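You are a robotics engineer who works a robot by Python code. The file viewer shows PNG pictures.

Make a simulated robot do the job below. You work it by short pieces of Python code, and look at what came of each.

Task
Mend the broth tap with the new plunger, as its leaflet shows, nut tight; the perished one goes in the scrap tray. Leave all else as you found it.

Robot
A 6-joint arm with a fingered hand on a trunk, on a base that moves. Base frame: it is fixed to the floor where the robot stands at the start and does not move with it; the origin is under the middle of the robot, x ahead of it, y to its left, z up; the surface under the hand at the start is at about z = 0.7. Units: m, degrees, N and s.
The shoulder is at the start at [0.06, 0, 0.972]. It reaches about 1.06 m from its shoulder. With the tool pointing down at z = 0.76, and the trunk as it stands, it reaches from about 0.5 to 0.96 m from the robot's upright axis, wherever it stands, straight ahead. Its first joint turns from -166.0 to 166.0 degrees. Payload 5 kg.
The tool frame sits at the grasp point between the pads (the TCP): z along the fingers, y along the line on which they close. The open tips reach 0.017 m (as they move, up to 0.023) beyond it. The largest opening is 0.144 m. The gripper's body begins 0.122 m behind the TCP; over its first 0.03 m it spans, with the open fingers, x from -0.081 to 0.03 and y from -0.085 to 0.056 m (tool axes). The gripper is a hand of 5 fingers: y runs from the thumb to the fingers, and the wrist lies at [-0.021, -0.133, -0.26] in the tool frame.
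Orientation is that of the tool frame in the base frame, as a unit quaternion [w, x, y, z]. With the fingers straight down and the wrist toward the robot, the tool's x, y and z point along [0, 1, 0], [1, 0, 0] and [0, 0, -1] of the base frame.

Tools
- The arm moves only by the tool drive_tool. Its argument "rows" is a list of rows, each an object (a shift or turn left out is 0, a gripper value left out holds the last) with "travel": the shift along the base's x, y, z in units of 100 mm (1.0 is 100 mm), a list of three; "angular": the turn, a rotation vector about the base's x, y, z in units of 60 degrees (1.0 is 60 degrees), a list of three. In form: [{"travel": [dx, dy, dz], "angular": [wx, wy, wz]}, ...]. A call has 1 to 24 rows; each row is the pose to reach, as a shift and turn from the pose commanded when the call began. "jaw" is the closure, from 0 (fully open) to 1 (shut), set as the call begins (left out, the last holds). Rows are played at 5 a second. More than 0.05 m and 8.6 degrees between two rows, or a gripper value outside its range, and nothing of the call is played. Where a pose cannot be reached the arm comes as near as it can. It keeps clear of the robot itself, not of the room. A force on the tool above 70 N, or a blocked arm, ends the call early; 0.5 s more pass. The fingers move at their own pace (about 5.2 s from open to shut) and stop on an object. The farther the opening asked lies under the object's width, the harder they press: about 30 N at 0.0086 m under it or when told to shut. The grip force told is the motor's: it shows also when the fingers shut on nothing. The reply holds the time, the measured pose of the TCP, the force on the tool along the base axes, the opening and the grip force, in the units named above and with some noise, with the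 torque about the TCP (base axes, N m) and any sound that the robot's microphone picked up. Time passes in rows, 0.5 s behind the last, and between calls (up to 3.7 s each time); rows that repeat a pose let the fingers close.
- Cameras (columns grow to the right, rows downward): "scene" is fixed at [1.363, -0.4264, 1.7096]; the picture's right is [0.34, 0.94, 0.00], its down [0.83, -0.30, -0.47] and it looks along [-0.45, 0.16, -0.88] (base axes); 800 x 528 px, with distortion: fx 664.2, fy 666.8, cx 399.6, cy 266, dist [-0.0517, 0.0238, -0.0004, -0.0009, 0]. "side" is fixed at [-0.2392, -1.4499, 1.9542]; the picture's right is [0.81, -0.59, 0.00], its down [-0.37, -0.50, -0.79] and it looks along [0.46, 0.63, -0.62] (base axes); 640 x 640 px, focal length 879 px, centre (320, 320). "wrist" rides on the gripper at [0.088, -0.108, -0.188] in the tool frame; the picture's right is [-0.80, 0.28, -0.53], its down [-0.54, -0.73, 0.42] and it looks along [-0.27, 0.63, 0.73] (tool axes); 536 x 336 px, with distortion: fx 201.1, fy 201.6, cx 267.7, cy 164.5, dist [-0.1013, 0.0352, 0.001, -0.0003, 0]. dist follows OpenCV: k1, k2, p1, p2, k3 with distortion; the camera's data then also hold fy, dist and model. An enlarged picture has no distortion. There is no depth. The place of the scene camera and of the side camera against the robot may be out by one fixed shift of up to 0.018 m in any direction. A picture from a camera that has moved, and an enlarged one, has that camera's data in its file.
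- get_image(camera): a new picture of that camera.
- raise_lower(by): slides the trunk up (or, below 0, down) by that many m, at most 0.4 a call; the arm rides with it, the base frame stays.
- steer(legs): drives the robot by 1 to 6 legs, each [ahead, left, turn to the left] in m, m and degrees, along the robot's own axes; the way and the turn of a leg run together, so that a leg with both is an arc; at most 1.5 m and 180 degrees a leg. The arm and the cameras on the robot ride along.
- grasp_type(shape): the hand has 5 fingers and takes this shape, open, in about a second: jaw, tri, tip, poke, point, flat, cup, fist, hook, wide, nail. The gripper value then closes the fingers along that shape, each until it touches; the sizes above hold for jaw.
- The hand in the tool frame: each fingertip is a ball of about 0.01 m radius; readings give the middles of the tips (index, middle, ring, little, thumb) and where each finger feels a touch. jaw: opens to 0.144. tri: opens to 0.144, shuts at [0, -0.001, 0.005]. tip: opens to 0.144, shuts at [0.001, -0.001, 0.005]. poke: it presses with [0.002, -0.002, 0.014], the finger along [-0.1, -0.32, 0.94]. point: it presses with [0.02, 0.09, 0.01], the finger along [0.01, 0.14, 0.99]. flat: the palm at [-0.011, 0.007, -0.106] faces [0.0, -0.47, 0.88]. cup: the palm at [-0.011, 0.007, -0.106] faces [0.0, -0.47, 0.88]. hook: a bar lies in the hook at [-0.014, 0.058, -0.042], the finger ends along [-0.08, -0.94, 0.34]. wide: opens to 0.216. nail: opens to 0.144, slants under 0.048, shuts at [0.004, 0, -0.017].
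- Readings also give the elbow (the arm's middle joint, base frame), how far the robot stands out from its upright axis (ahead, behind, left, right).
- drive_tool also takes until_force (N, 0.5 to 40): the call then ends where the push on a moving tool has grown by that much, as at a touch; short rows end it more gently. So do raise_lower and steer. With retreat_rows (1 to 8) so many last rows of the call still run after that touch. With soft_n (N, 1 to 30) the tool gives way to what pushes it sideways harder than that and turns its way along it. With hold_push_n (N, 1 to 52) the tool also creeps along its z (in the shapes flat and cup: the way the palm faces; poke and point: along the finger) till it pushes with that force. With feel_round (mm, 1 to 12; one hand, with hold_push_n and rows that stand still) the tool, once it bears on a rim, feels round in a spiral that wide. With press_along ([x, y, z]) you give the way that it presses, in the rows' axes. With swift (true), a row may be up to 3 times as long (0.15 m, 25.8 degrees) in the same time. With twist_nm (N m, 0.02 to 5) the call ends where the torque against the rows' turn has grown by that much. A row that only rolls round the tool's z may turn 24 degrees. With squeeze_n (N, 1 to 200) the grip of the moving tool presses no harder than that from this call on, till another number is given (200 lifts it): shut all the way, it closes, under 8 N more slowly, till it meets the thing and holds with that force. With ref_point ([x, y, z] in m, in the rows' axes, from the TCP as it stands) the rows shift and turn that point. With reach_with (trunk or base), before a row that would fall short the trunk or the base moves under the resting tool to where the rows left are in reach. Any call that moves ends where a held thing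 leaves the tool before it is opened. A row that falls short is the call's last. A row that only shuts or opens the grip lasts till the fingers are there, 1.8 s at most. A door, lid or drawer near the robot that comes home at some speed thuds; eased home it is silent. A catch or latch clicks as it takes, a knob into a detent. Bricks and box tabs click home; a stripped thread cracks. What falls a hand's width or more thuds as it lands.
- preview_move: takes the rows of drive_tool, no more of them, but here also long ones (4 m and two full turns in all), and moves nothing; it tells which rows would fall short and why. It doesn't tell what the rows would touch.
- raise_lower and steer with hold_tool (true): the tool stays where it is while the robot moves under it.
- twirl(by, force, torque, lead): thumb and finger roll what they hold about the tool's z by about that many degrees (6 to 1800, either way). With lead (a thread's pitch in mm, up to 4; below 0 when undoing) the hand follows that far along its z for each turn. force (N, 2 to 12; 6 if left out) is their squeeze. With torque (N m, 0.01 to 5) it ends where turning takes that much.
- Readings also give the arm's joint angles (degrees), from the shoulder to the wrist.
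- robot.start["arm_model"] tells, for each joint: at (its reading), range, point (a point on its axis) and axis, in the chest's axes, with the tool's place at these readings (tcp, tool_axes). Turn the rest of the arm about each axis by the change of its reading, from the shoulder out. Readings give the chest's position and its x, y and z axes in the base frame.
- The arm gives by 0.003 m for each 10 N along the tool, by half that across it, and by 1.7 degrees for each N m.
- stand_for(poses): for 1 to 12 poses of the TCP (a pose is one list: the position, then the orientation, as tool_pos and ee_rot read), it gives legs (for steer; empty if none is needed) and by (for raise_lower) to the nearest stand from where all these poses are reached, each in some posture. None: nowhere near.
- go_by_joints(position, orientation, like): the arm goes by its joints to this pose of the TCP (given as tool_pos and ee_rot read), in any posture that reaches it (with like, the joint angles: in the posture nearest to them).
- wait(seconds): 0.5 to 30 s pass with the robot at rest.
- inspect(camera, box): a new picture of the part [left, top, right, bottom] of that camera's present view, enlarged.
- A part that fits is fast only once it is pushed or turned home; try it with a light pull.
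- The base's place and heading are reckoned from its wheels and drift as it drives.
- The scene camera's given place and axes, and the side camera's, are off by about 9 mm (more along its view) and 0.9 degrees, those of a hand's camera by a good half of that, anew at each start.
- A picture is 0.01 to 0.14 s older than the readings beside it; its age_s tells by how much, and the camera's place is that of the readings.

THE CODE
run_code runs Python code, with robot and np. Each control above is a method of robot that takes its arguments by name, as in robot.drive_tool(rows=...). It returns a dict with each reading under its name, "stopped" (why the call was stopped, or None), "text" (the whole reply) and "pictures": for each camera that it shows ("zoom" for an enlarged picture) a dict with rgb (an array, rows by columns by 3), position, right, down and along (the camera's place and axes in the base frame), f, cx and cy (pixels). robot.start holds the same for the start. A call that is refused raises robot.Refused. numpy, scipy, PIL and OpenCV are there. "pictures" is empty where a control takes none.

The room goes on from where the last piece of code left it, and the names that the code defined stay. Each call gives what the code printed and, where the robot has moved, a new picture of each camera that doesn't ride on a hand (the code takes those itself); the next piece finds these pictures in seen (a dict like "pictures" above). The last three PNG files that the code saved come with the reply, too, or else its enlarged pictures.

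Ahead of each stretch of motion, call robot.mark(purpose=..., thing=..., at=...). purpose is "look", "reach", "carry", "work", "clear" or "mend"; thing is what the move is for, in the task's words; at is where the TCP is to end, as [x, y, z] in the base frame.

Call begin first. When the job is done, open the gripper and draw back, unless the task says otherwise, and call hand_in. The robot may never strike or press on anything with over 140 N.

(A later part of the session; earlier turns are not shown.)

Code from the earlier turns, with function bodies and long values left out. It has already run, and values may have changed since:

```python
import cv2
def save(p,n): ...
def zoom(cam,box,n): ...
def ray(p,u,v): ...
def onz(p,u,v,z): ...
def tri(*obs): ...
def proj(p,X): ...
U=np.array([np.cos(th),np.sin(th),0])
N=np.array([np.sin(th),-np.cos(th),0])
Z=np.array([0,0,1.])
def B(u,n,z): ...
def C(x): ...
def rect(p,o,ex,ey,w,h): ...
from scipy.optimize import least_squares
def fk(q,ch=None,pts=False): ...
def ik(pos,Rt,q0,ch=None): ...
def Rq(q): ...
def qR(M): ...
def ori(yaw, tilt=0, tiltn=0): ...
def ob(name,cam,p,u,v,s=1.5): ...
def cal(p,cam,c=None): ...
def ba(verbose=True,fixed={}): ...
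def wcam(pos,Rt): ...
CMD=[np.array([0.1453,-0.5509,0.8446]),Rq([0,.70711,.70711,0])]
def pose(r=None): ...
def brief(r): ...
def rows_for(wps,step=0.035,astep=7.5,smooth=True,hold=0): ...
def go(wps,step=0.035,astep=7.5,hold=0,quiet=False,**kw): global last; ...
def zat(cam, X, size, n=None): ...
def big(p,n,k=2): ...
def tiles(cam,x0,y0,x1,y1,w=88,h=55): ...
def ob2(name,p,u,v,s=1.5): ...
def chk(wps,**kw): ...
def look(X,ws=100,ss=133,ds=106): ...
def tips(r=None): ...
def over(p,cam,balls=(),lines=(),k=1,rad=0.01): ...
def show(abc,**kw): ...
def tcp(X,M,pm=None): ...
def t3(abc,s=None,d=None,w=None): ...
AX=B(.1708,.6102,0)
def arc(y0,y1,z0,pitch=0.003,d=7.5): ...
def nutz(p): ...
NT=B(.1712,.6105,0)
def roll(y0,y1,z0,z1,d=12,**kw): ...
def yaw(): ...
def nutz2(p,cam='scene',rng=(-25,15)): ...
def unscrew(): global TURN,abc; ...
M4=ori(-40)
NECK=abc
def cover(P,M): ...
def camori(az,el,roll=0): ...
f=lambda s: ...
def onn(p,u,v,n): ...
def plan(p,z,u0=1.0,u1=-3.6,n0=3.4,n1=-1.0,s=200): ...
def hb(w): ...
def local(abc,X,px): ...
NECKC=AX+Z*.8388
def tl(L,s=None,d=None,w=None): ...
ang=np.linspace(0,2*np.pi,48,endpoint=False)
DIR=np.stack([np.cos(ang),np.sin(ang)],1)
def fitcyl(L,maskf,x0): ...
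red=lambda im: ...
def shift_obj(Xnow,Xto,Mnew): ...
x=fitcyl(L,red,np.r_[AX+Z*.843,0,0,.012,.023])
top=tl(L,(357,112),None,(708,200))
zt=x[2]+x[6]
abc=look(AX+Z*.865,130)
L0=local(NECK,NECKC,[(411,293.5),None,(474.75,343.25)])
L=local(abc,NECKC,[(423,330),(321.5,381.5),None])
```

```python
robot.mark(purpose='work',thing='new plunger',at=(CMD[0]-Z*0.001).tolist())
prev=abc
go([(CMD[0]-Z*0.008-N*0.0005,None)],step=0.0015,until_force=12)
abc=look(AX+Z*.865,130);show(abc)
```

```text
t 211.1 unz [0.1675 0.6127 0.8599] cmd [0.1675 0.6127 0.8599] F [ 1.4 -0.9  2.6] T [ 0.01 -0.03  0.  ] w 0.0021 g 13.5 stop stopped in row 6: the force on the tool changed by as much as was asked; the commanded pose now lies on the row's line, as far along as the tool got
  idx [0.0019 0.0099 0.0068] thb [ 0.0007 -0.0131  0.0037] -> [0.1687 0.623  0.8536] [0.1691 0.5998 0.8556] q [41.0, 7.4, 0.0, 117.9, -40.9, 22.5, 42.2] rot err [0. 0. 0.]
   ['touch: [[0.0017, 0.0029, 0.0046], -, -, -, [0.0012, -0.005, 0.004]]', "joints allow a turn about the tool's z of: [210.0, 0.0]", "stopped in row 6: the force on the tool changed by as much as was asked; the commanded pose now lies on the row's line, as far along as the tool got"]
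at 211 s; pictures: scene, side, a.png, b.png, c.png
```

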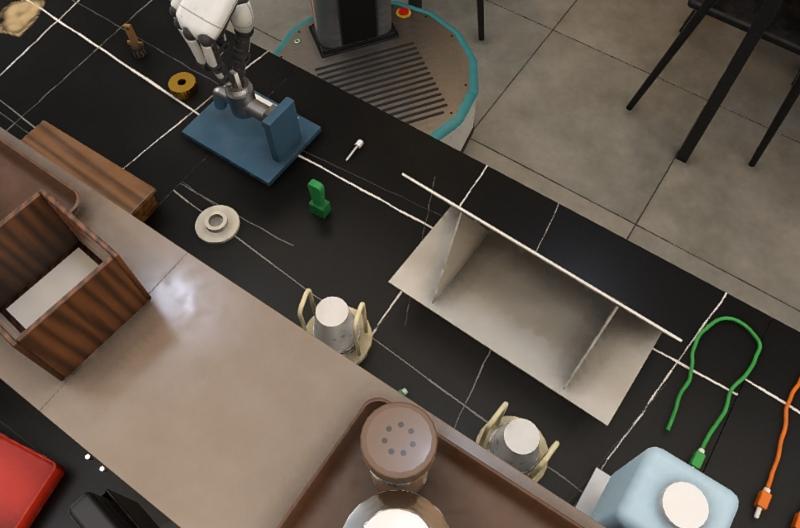

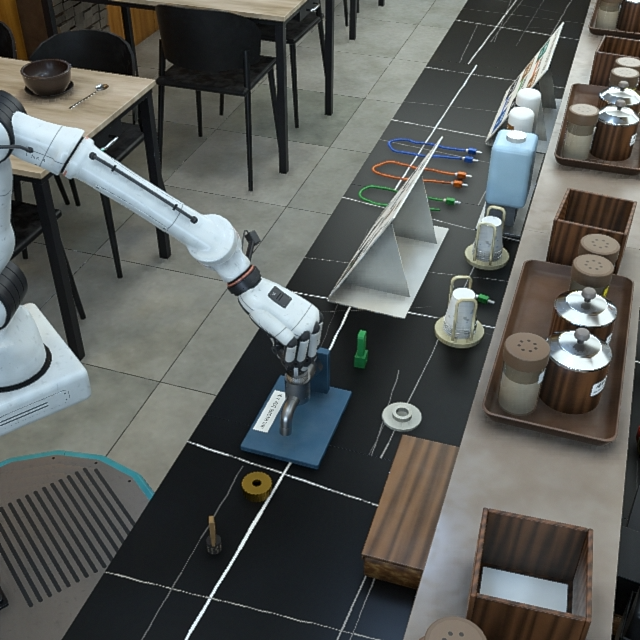

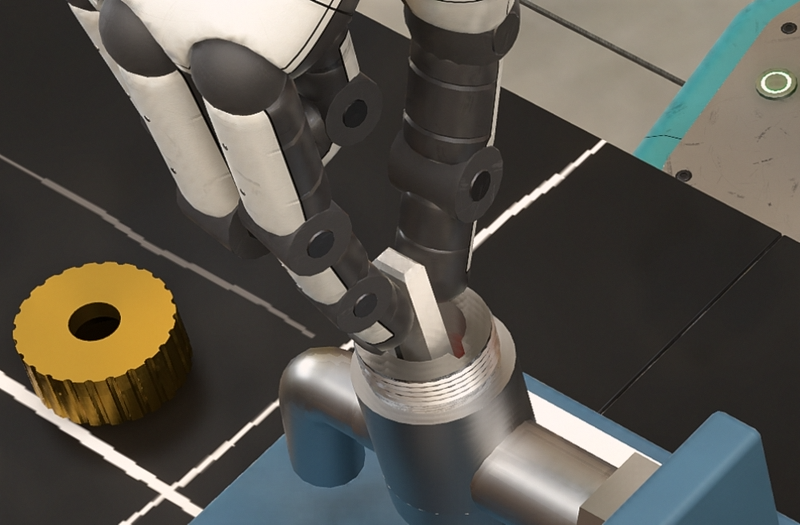

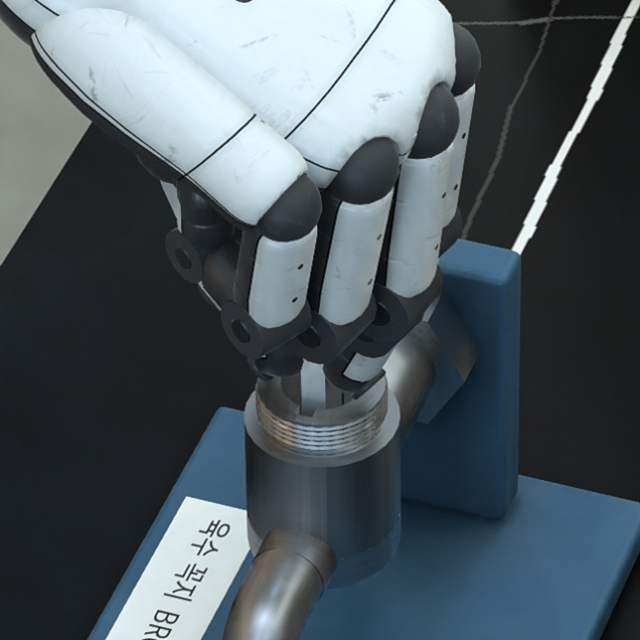

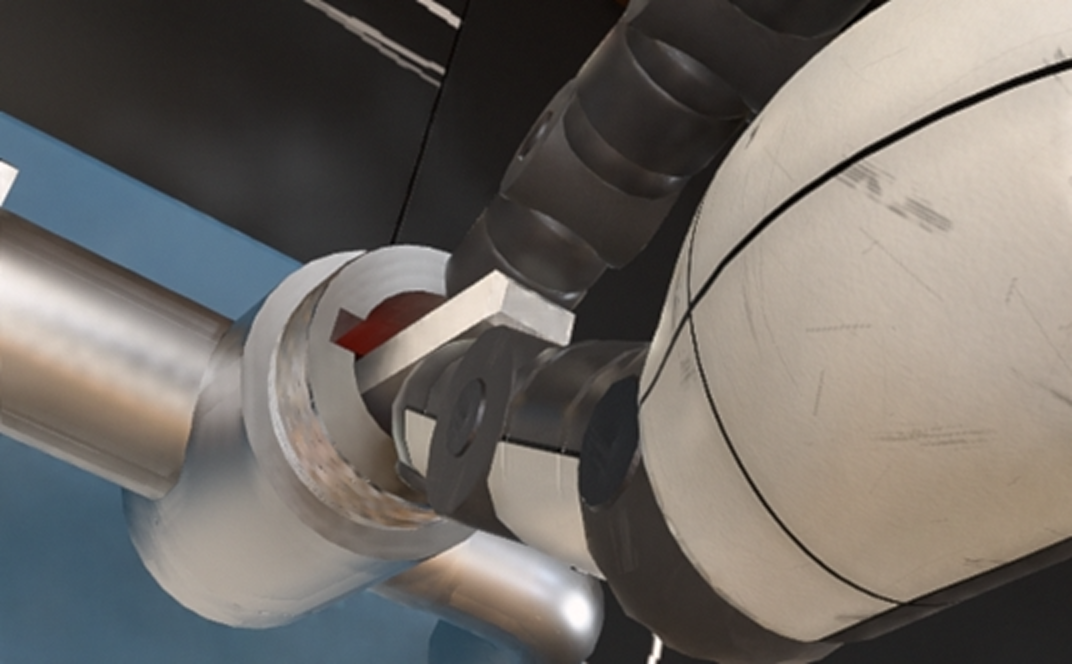

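```python
print(C(onz(cal(abc[0],'scene'),94,321,.7215)))
robot.mark(purpose='clear',thing='new plunger',at=(CMD[0]+Z*0.04).tolist())
go([(CMD[0],None)],jaw=0.8,quiet=True)
P=B(-.0200,.5988,.7193)
robot.mark(purpose='reach',thing='nut of the broth tap',at=P.tolist())
go([(CMD[0]+Z*0.038,None,0.018),(B(.09,.607,.895),ori(-72)),(B(.0,.60,.825),ori(-48)),(P+Z*0.04,M4),(P,M4,0.012)],jaw=0.5)
abc=look(B(-.02,.60,.715),150);show(abc,balls=tips()[[0,4]])
```

```text
[-0.0213  0.5977  0.7215]
t 216.2 unz [-0.0202  0.598   0.7166] cmd [-0.02    0.5988  0.7193] F [ 0.5 -0.7  1.9] T [-0.05  0.07  0.09] w 0.0705 g 0.1 stop None
  idx [0.0001 0.046  0.0049] thb [-0.0001 -0.0476  0.0041] -> [0.0151 0.6274 0.7114] [-0.0568  0.5675  0.7128] q [75.1, 31.7, 0.0, 105.2, 41.1, 50.9, -124.6] rot err [ 0.4 -0.2  0. ]
   ['touch: [[0.0038, 0.0485, 0.0169], -, -, -, -]', "joints allow a turn about the tool's z of: [50.0, -60.0]"]
at 216 s; pictures: scene, side, a.png, b.png, c.png
```

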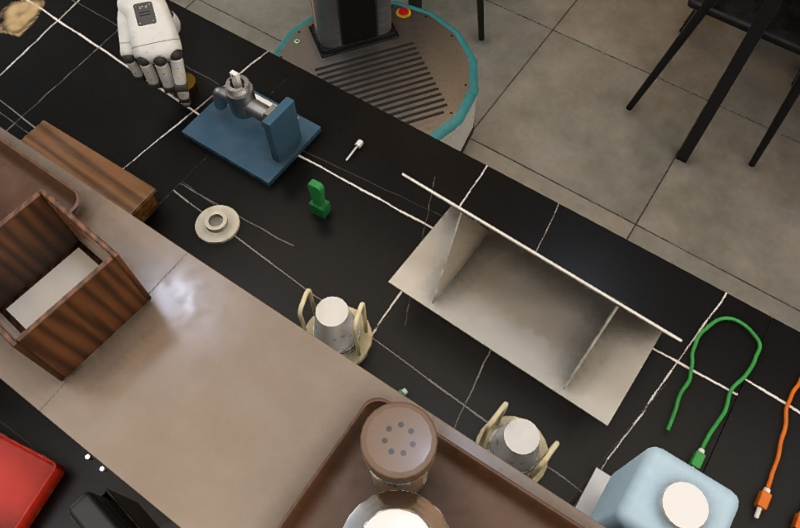

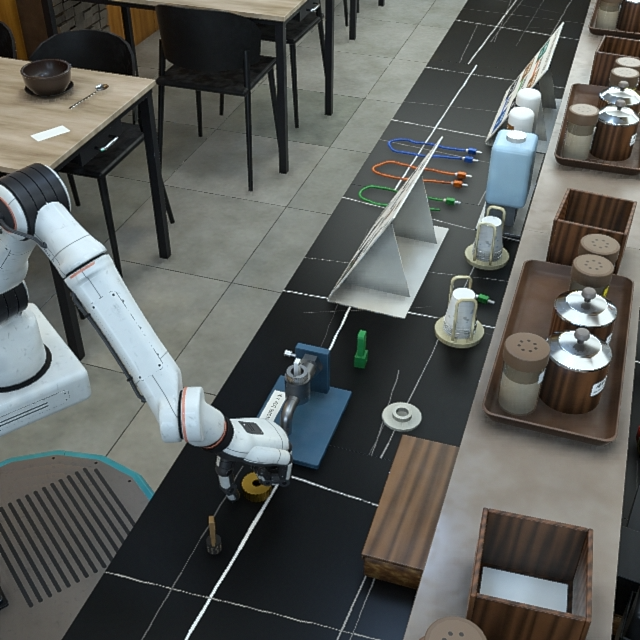

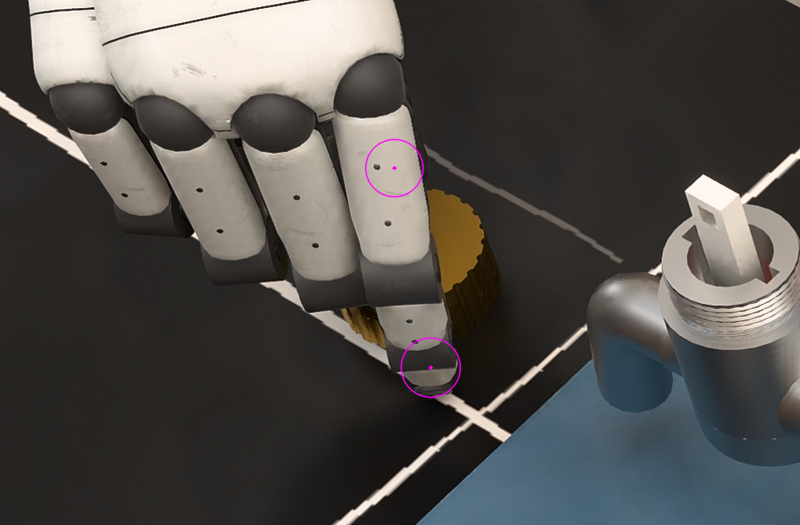

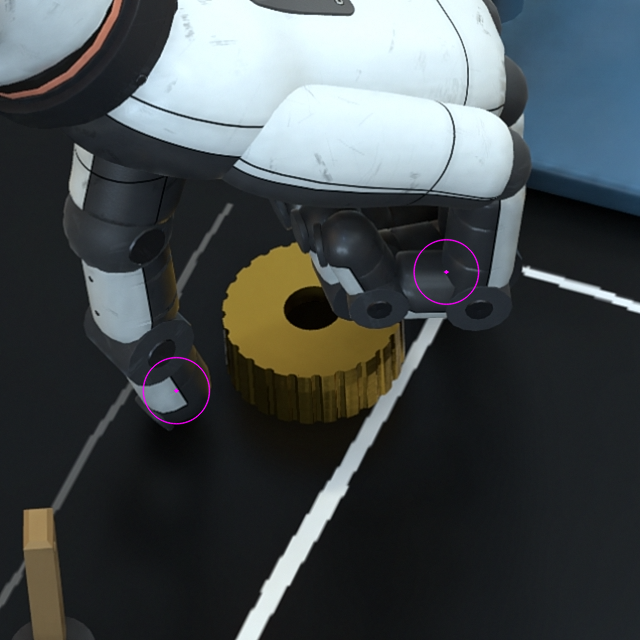

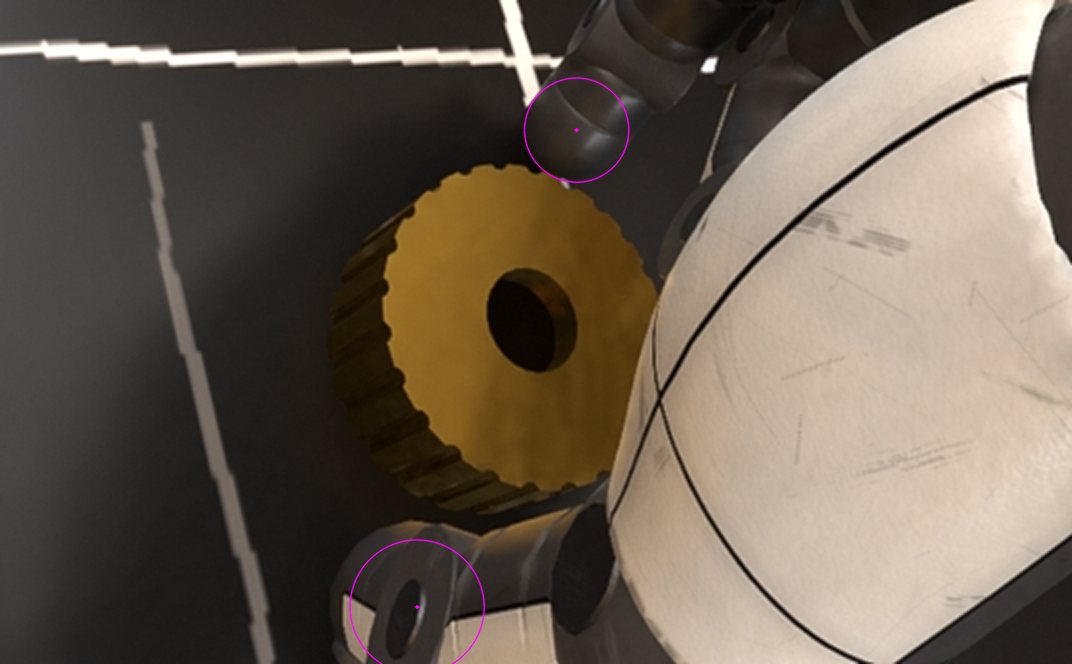

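```python
go([(CMD[0]+Z*0.0012,None)],jaw=1,squeeze_n=12,hold=6)
robot.mark(purpose='carry',thing='nut of the broth tap',at=(NT+Z*.85).tolist())
M16=ori(16)
go([(CMD[0]+Z*0.05,M4,0.018),(B(.02,.602,.86),ori(-22)),(B(.12,.608,.912),ori(5)),(NT+Z*.908,M16),(NT+Z*.892,M16,0.008)],step=0.03,hold=1)
abc=look(AX+Z*.865,150);show(abc)
```

```text
t 218.0 unz [-0.0206  0.5981  0.7171] cmd [-0.02    0.5988  0.7205] F [ 0.3 -0.5  0.2] T [-0.06  0.05 -0.03] w 0.049 g 12.0 stop None
  idx [0.0002 0.0356 0.0066] thb [-0.0004 -0.0355  0.0041] -> [0.0067 0.6208 0.7102] [-0.0481  0.5755  0.7133] q [75.2, 31.6, 0.0, 105.3, 41.1, 50.8, -124.6] rot err [ 0.3 -0.3 -0.1]
   ['mean force: [-0.29, -0.24, 0.25]', 'touch: [[0.002, 0.0285, 0.007], -, -, -, [-0.0017, -0.026, 0.004]]', "joints allow a turn about the tool's z of: [50.0, -60.0]"]
t 222.0 unz [0.1707 0.6087 0.8891] cmd [0.1712 0.6105 0.892 ] F [-0.5 -0.1 -3.2] T [0.01 0.03 0.  ] w 0.0481 g 11.6 stop None
  idx [-0.0006  0.0352  0.0068] thb [-0.0004 -0.0355  0.0041] -> [0.2047 0.5997 0.8822] [0.1367 0.6188 0.8851] q [54.8, 33.5, 0.0, 75.1, 4.0, 101.3, -145.0] rot err [-0.1 -0.2 -0.2]
   ['touch: [[0.0007, 0.0281, 0.0058], -, -, -, [-0.0017, -0.0259, 0.0042]]', "joints allow a turn about the tool's z of: [80.0, -20.0]"]
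at 222 s; pictures: scene, side, a.png, b.png, c.png
```

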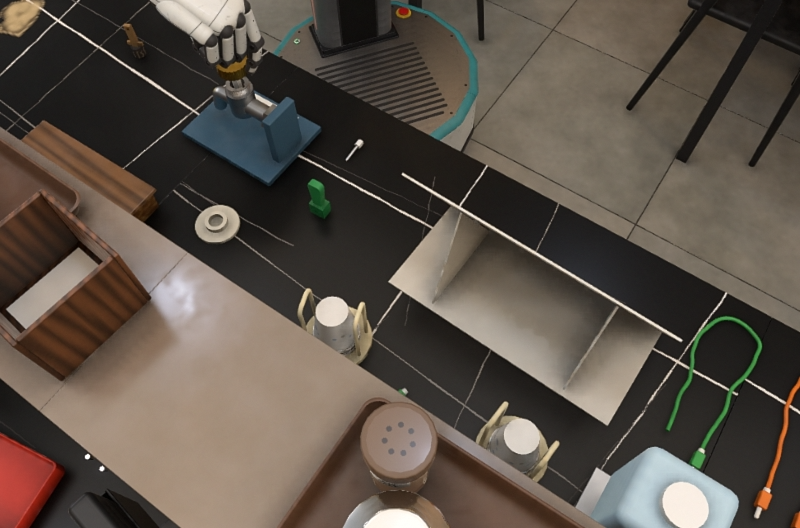

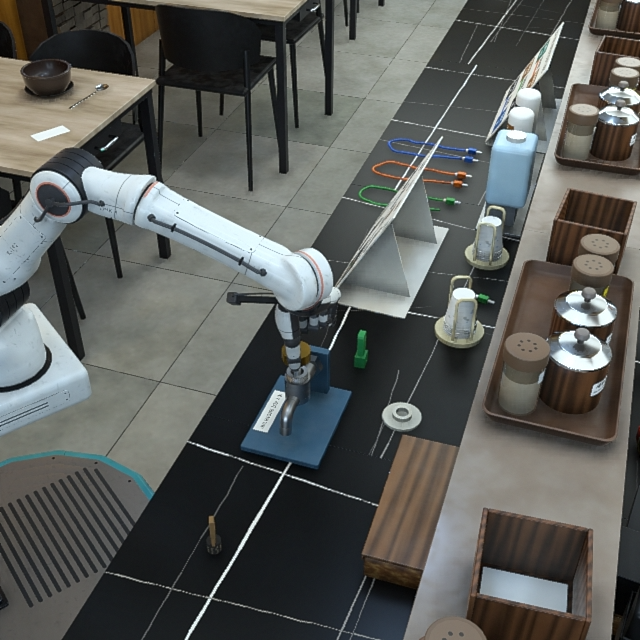

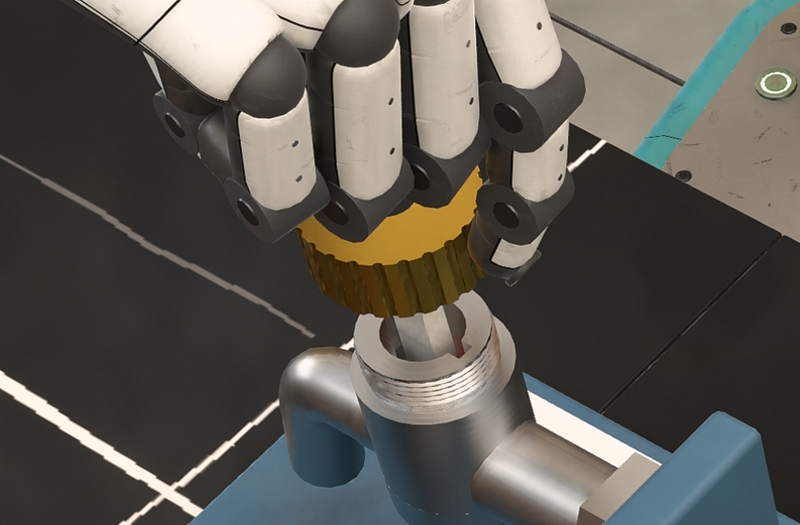

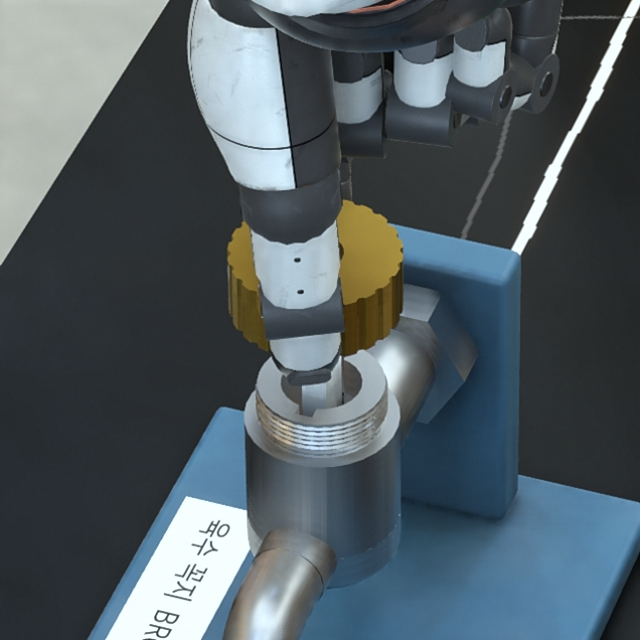

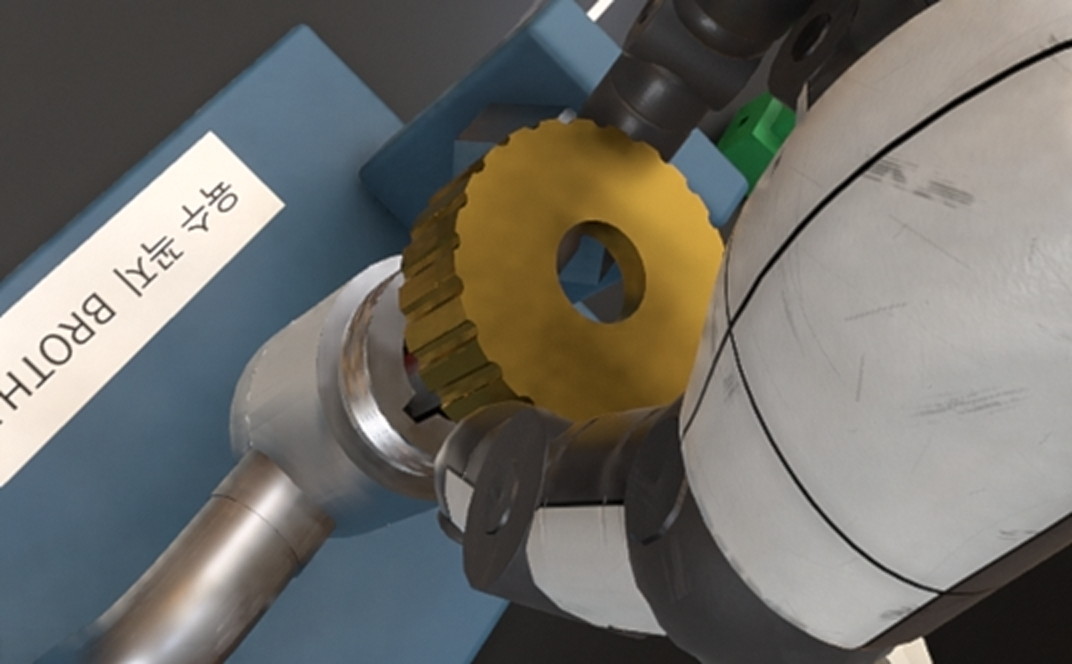

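```python
def LOC(abc,X=None,w=None):
    L=[cal(p,c) for p,c in zip(abc,('scene','side','wrist'))]
    L[0]['position']=L[0]['position']+B(.0002,.0003,-.0003);L[1]['position']=L[1]['position']+B(-.0005,.0004,-.0007)
    if w: L[2]=local(abc,X,[None,None,w])[2]
    return L
def fitnut(L,rngs,z0):
    sup=[];use=[]
    for q,rg in zip(L,rngs):
        im=np.asarray(q['rgb']).astype(float);m=((im[...,0]>1.9*im[...,2]+4)&(im[...,0]>im[...,1]*.95)&(im[...,1]>0.55*im[...,0])).astype(np.uint8)
        m=cv2.morphologyEx(m,cv2.MORPH_CLOSE,np.ones((3,3),np.uint8));m=cv2.morphologyEx(m,cv2.MORPH_OPEN,np.ones((3,3),np.uint8))
        c=proj(q,AX+Z*(z0+.01))[0];rr=q['f']*.036/np.linalg.norm(AX+Z*z0-q['position'])
        pts=np.argwhere(m)[:,::-1];pts=pts[np.linalg.norm(pts-c,axis=1)<rr];sup.append((pts@DIR.T).max(0)+.5)
        use.append(np.array([any((a-lo)%360<=hi-lo for lo,hi in rg) for a in np.degrees(ang)]))
    def model(x):
        ax=Z+U*x[3]+N*x[4];ax/=np.linalg.norm(ax);e1=np.cross(N,ax);e1/=np.linalg.norm(e1);e2=np.cross(ax,e1)
        c=x[:3]+x[5]*(DIR[:,:1]*e1+DIR[:,1:]*e2);return np.vstack([c,c+ax*x[6]])
    f=lambda x:np.concatenate([((proj(q,model(x))@DIR.T).max(0)-s)[k] for q,s,k in zip(L,sup,use)]+[[(x[6]-.021)*1000]])
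    s=least_squares(f,np.r_[AX+Z*z0,0,0,.027,.021],loss='soft_l1',x_scale=[.001]*3+[.02]*2+[.001]*2)
    print('base',C(s.x[:3]),'lean',np.degrees(s.x[3:5]).round(1),'r,h',s.x[5:],'res',np.median(abs(s.fun)).round(2),abs(s.fun).max().round(1));return s.x
L=LOC(abc,NECKC-U*.0172,(410,416.5))
RN=[[(65,170)],[(-65,65),(130,220)],[(145,335)]]
x=fitnut(L,RN,.873)
```

```text
wrist shift [-1.4  2.4 -0.2]
base [0.1708 0.6091 0.8704] lean [-0.2 -1.4] r,h [0.0269 0.0226] res 0.35 2.3
at 222 s; pictures: none, as the robot has not moved
```

```python
P=CMD[0]+N*0.0013
go([(P-Z*0.006,None),(P-Z*0.028,None),(P-Z*0.046,None,0.002)],step=0.0035,until_force=5)
abc=look(AX+Z*.84,150);show(abc);print(nutz2(abc[0]))
```

```text
t 226.2 unz [0.1701 0.6091 0.8488] cmd [0.1701 0.6091 0.8488] F [-1.8  0.5 -2.2] T [ 0.05  0.03 -0.01] w 0.0484 g 12.0 stop stopped in row 18: the force on the tool changed by as much as was asked; the commanded pose now lies on the row's line, as far along as the tool got
  idx [-0.0006  0.0352  0.0068] thb [-0.0004 -0.0355  0.0041] -> [0.2041 0.6001 0.8419] [0.136  0.6192 0.8448] q [54.8, 35.7, 0.0, 77.4, 6.6, 96.5, -145.5] rot err [0. 0. 0.]
   ['touch: [[0.0018, 0.028, 0.006], -, -, -, [-0.0005, -0.0265, 0.0039]]', "joints allow a turn about the tool's z of: [80.0, -20.0]", "stopped in row 18: the force on the tool changed by as much as was asked; the commanded pose now lies on the row's line, as far along as the tool got"]
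0.8318
at 226 s; pictures: scene, side, a.png, b.png, c.png
```

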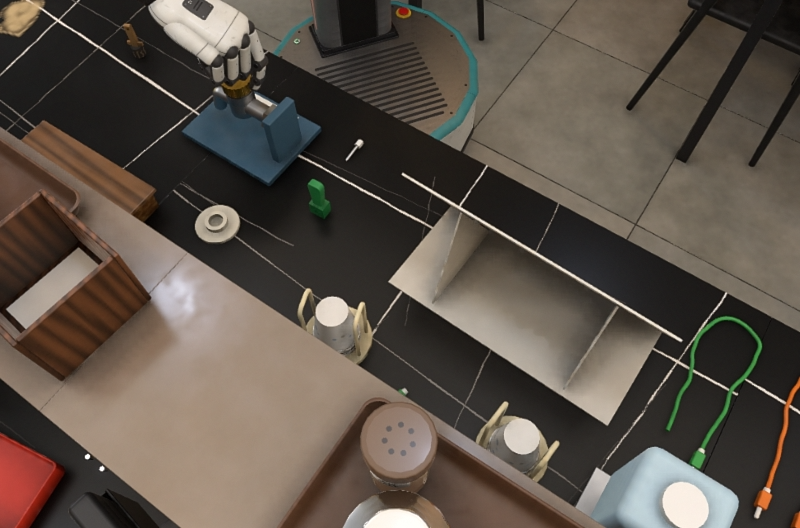

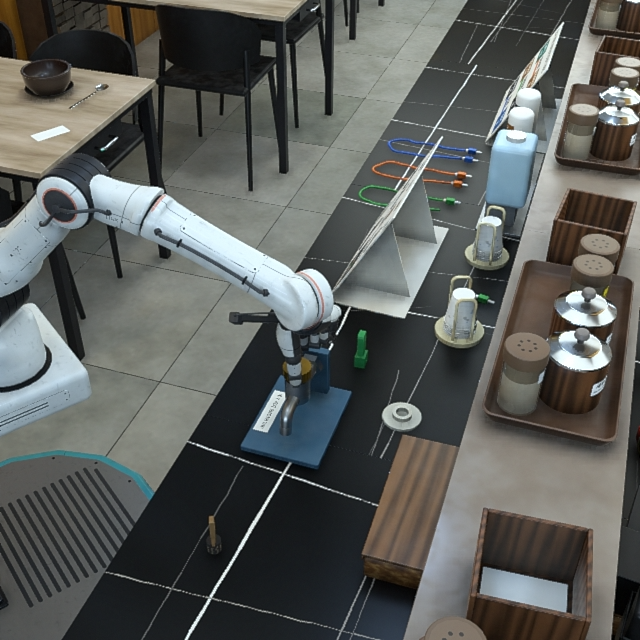

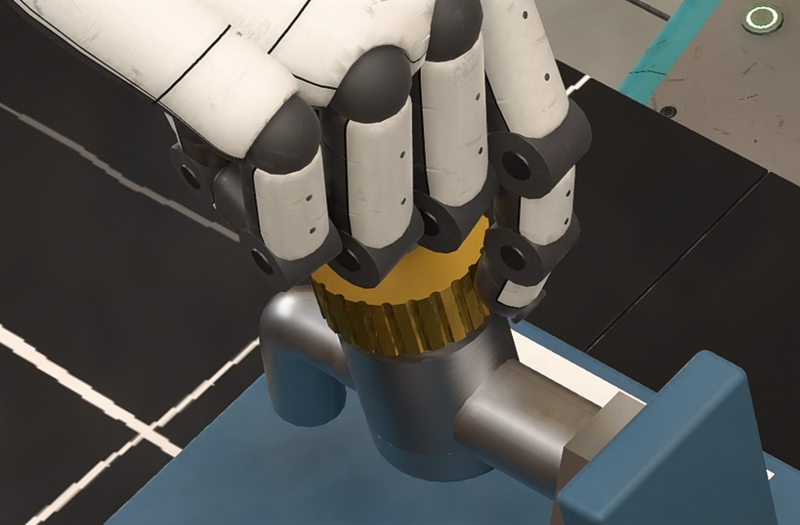

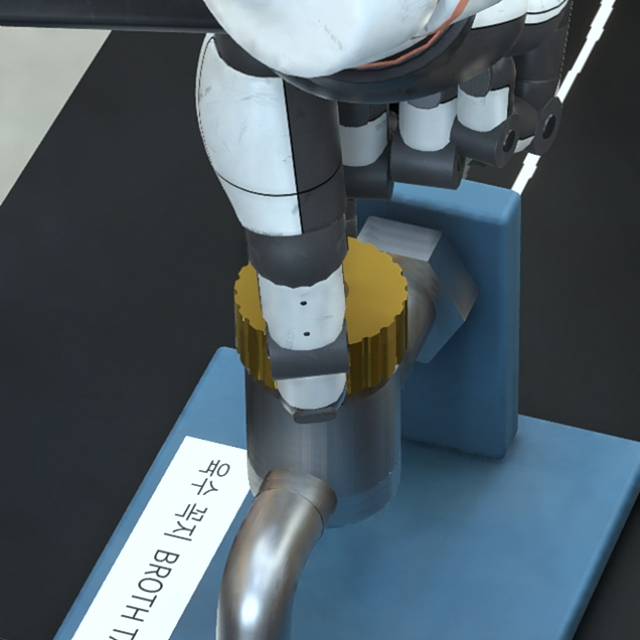

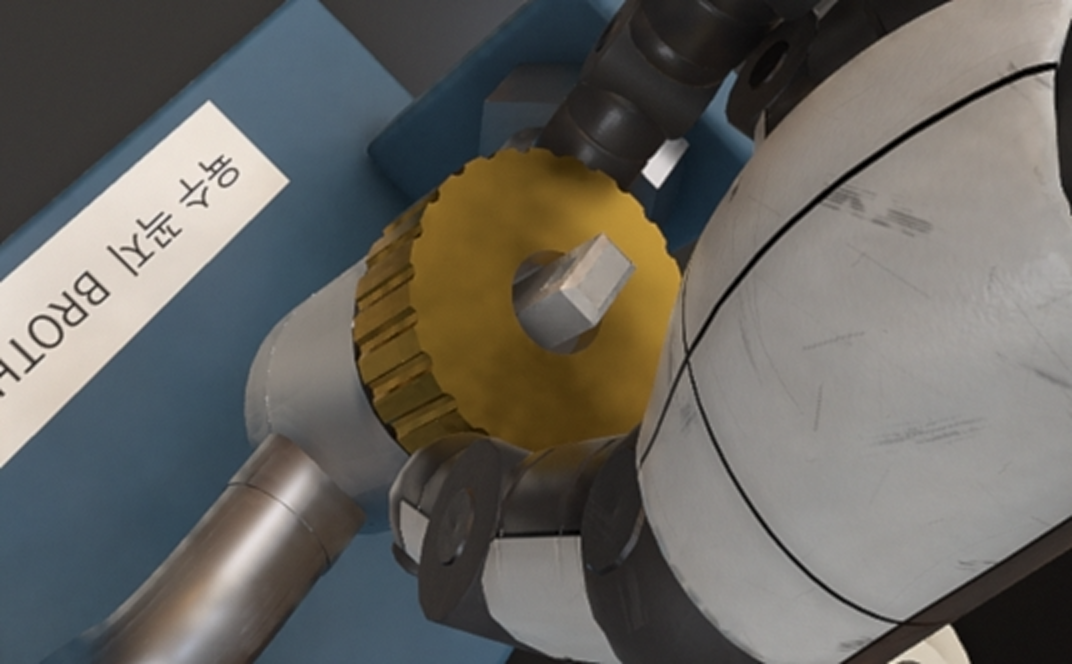

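```python
def turn(y1,dz,pre=0,d=8.2,**kw):
    y0=yaw();n=int(np.ceil(abs(y1-y0)/d));c=NT+Z*CMD[0][2];loc=CMD[1].T@(c-CMD[0]);w=[]
    for s in np.linspace(0,1,n+1)[1:]:
        M=ori(y0+(y1-y0)*s);w.append((c+Z*(pre+dz*s)-M@loc,M))
    return go(w,astep=d+.3,**kw)
robot.mark(purpose='work',thing='nut of the broth tap',at=(NT+Z*.843).tolist())
turn(-180,-.0011,-.0013,twist_nm=0.35);TURN=196
abc=look(AX+Z*.84,150);show(abc);print(nutz2(abc[0]))
```

```text
t 231.5 unz [0.173  0.6129 0.8474] cmd [0.1719 0.6121 0.8464] F [-2.8 -2.3  1.5] T [ 0.04 -0.11  0.02] w 0.0495 g 12.4 stop None
  idx [-0.0006  0.0352  0.0068] thb [ 0.0009 -0.0335  0.0033] -> [0.1378 0.6124 0.8406] [0.2065 0.6138 0.8441] q [30.0, 32.4, 0.0, 83.1, -64.2, 99.8, 94.0] rot err [-0.4  0.1  0.1]
   ['touch: [[0.0013, 0.0277, 0.0057], -, -, -, [-0.0009, -0.0264, 0.0041]]', "joints allow a turn about the tool's z of: [120.0, -90.0]"]
0.8305
at 232 s; pictures: scene, side, a.png, b.png, c.png
```

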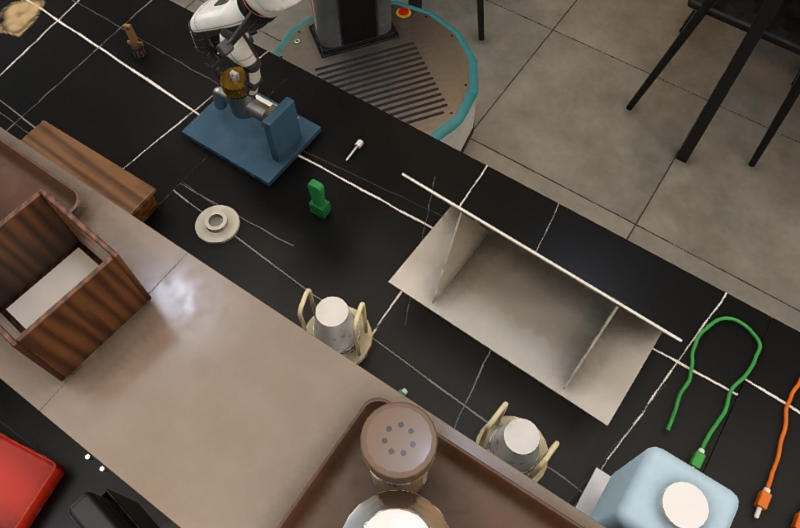

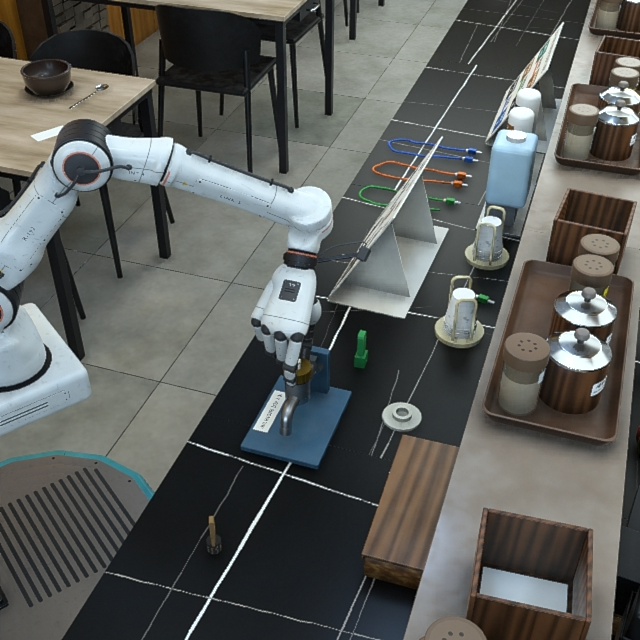

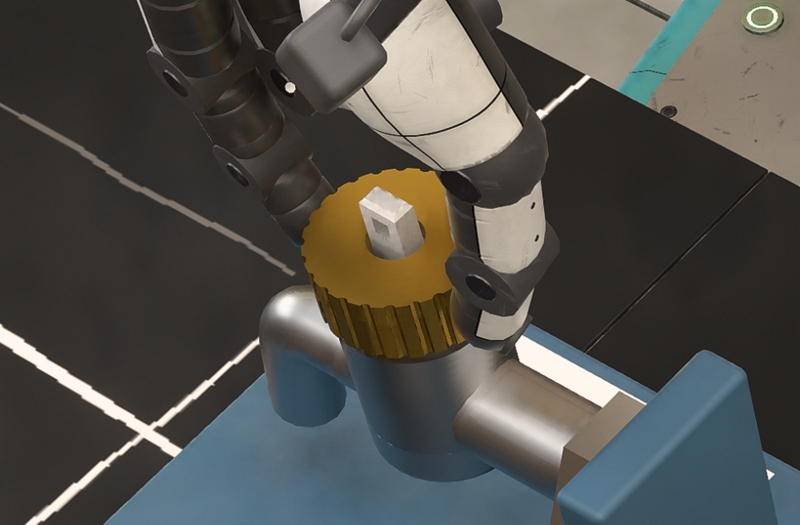

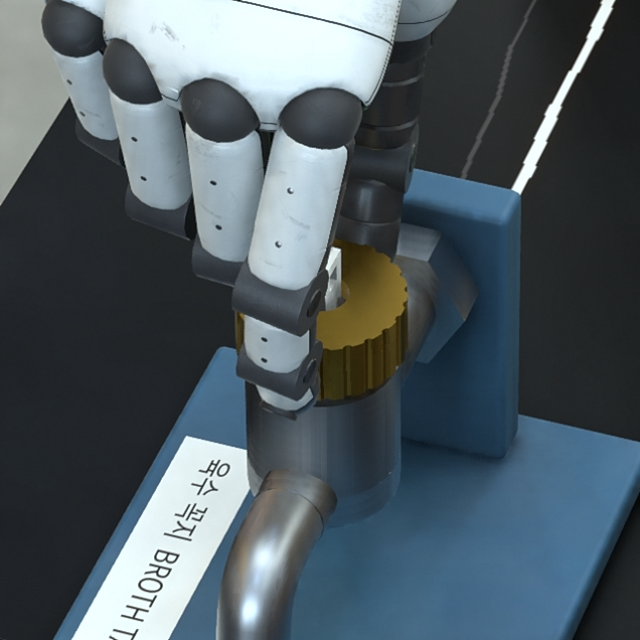

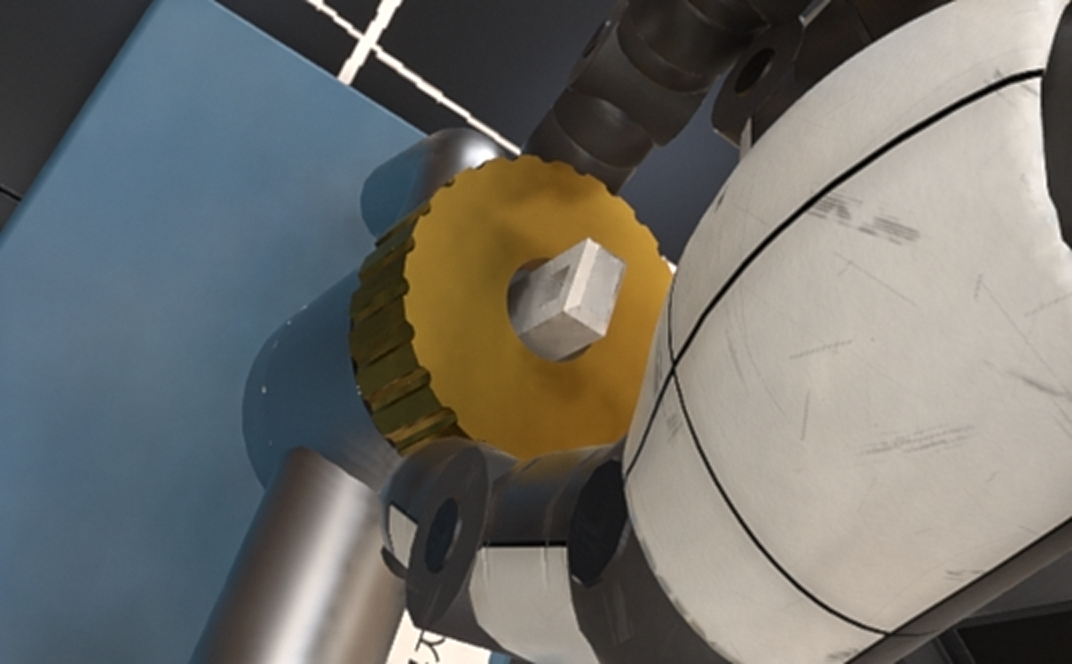

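```python
def screw(sq=12,tw=0.25,y1=-180,d=8.2):
    global TURN,abc
    z=CMD[0][2]
    go([(NT+Z*z,None)],jaw=0.53,quiet=True)
    y=yaw();y=y-360 if y>90 else y
    roll(y,16,z,z,d=14,quiet=True)
    go([(CMD[0],None)],jaw=1,squeeze_n=sq,quiet=True)
    r=turn(y1,.002*(y1-16)/360,d=d,twist_nm=tw);y=yaw();y=y-360 if y>90 else y;TURN+=16-y
    abc=look(AX+Z*.84,150);print(TURN,nutz2(abc[0]))
    return r['stopped']
for i in range(4):
    if screw(): break
```

```text
t 243.1 unz [0.1727 0.6112 0.8438] cmd [0.1712 0.6105 0.8453] F [-3.7 -3.7 -0.2] T [ 0.05 -0.09  0.06] w 0.048 g 12.3 stop None
  idx [0.     0.034  0.0055] thb [-0.0008 -0.0347  0.0041] -> [0.1387 0.6112 0.8383] [0.2074 0.6104 0.8397] q [30.0, 32.4, 0.0, 83.4, -64.0, 99.6, 94.1] rot err [-0.3  0.   0. ]
   ['touch: [[-0.0009, 0.0271, 0.0064], -, -, -, [-0.0001, -0.0263, 0.0042]]', "joints allow a turn about the tool's z of: [120.0, -90.0]"]
392.0 0.8291
t 256.9 unz [0.171  0.6115 0.8448] cmd [0.1712 0.6105 0.8442] F [-2.3 -3.7  0.8] T [ 0.02 -0.06  0.01] w 0.0493 g 11.8 stop None
  idx [0.0001 0.0336 0.0058] thb [-0.0014 -0.0355  0.0038] -> [0.1374 0.6116 0.8388] [0.2065 0.6101 0.8412] q [30.1, 32.3, 0.0, 83.8, -63.9, 99.2, 94.4] rot err [-0.3  0.3  0. ]
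   ['touch: [[0.001, 0.0269, 0.0054], -, -, -, [-0.0021, -0.0273, 0.0046]]', "joints allow a turn about the tool's z of: [120.0, -90.0]"]
588.0 0.8284
t 270.3 unz [0.1712 0.6091 0.8442] cmd [0.1712 0.6105 0.8431] F [-2.7 -4.6  0.8] T [ 0.03 -0.    0.02] w 0.0465 g 12.3 stop None
  idx [-0.0005  0.0328  0.0062] thb [-0.001  -0.0358  0.0038] -> [0.1384 0.6085 0.838 ] [0.207  0.6082 0.8404] q [30.0, 32.4, 0.0, 83.8, -64.0, 99.3, 94.6] rot err [-0.4  0.1 -0.2]
   ['touch: [[-0.0013, 0.0271, 0.0052], -, -, -, [-0.001, -0.0273, 0.0035]]', "joints allow a turn about the tool's z of: [120.0, -90.0]"]
784.0 0.8277
t 283.7 unz [0.1716 0.6099 0.8428] cmd [0.1712 0.6105 0.842 ] F [-3.1 -1.5  1.4] T [ 0.01 -0.08  0.02] w 0.0489 g 11.8 stop None
  idx [-0.0001  0.034   0.0055] thb [-0.0002 -0.0356  0.0042] -> [0.1376 0.6098 0.8373] [0.2072 0.6096 0.8386] q [29.9, 32.5, 0.0, 83.7, -64.1, 99.3, 94.6] rot err [-0.2 -0.   0. ]
   ['touch: [[0.0008, 0.027, 0.0059], -, -, -, [-0.0009, -0.0274, 0.0041]]', "joints allow a turn about the tool's z of: [120.0, -90.0]"]
980.0 0.8266
at 284 s; pictures: scene, side, a.png, b.png, c.png
```

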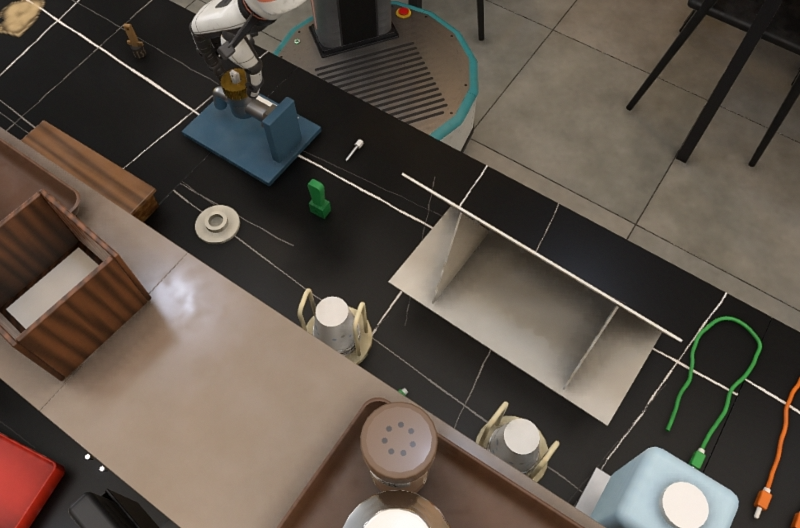

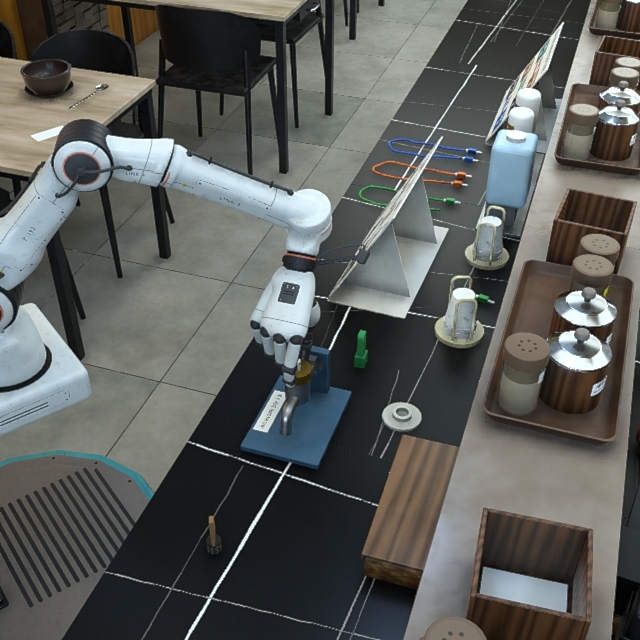

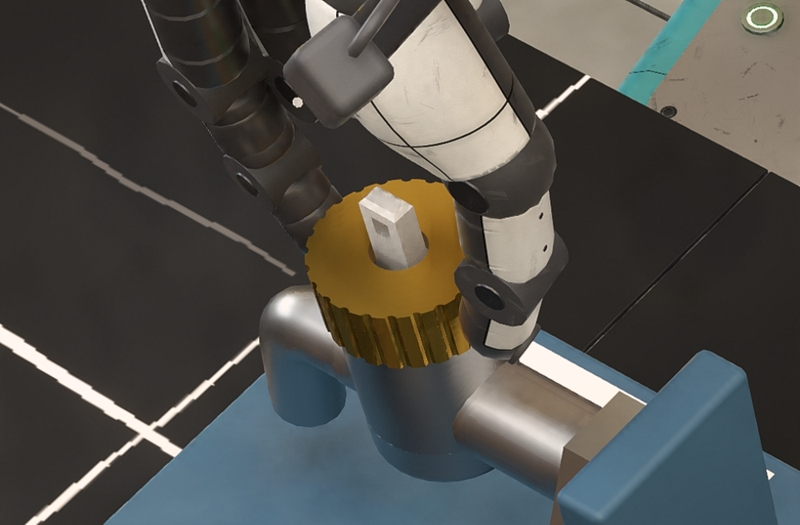

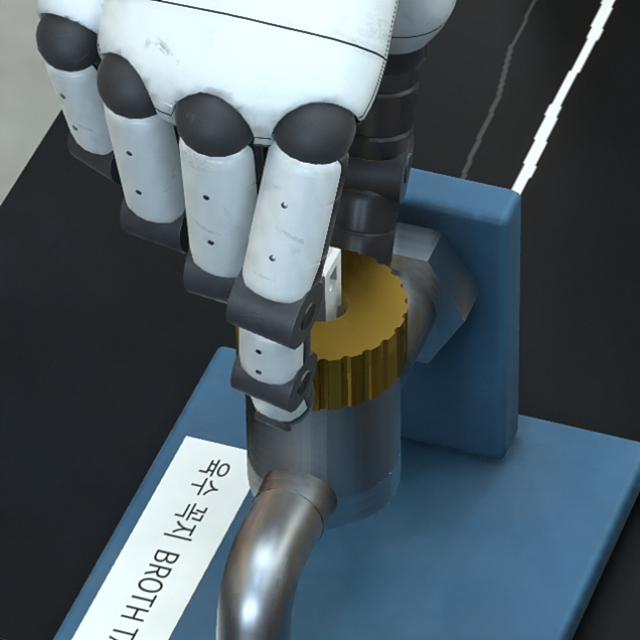

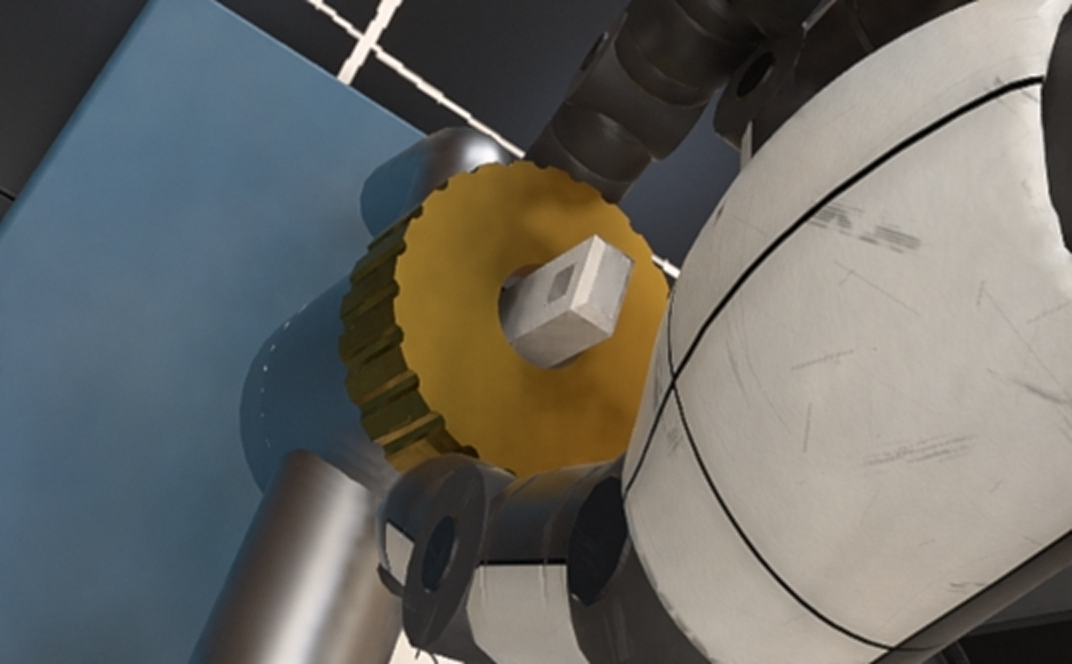

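```python
NT=B(.1704,.6097,0)
z=CMD[0][2]
go([(NT+Z*z,None)],jaw=0.53,quiet=True)
roll(-180,5,z,z,d=14,quiet=True)
go([(CMD[0],None)],jaw=1,squeeze_n=28)
turn(-135,-.0007,d=6,twist_nm=0.4);print(yaw())
abc=look(AX+Z*.84,150);show(abc);print(nutz2(abc[0]),nutz(abc[1]))
```

```text
t 289.6 unz [0.1715 0.6111 0.8426] cmd [0.1704 0.6097 0.842 ] F [ 0.5 -0.2 -0.1] T [0.03 0.03 0.03] w 0.046 g 27.9 stop None
  idx [-0.0011  0.0345  0.0057] thb [-0.0006 -0.0352  0.0045] -> [0.2059 0.6092 0.8367] [0.1365 0.6147 0.8383] q [55.5, 32.5, 0.0, 83.7, 13.5, 86.2, -135.5] rot err [ 0.2 -0.4 -0.1]
   ['mean force: [0.74, -0.14, 0.3]', 'touch: [[0.0002, 0.0271, 0.0059], -, -, -, [-0.0004, -0.0275, 0.004]]', "joints allow a turn about the tool's z of: [70.0, -30.0]"]
t 294.6 unz [0.1696 0.6104 0.8417] cmd [0.1696 0.6104 0.8417] F [-0.4 -0.1 -0.7] T [-0.01 -0.01  0.35] w 0.044 g 28.2 stop stopped in row 21: the torque grew by the amount asked; the commanded pose is now the measured one
  idx [0.0009 0.0323 0.006 ] thb [-0.0027 -0.0349  0.0037] -> [0.1576 0.6403 0.8355] [0.181  0.5773 0.8382] q [35.8, 12.4, 0.0, 113.1, -55.8, 39.8, 66.1] rot err [0. 0. 0.]
   ['touch: [[-0.0001, 0.0261, 0.0058], -, -, -, [-0.0038, -0.0272, 0.0036]]', "joints allow a turn about the tool's z of: [190.0, -20.0]", 'stopped in row 21: the torque grew by the amount asked; the commanded pose is now the measured one']
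-113.49308633731329
0.826 0.8255999999999988
at 295 s; pictures: scene, side, a.png, b.png, c.png
```

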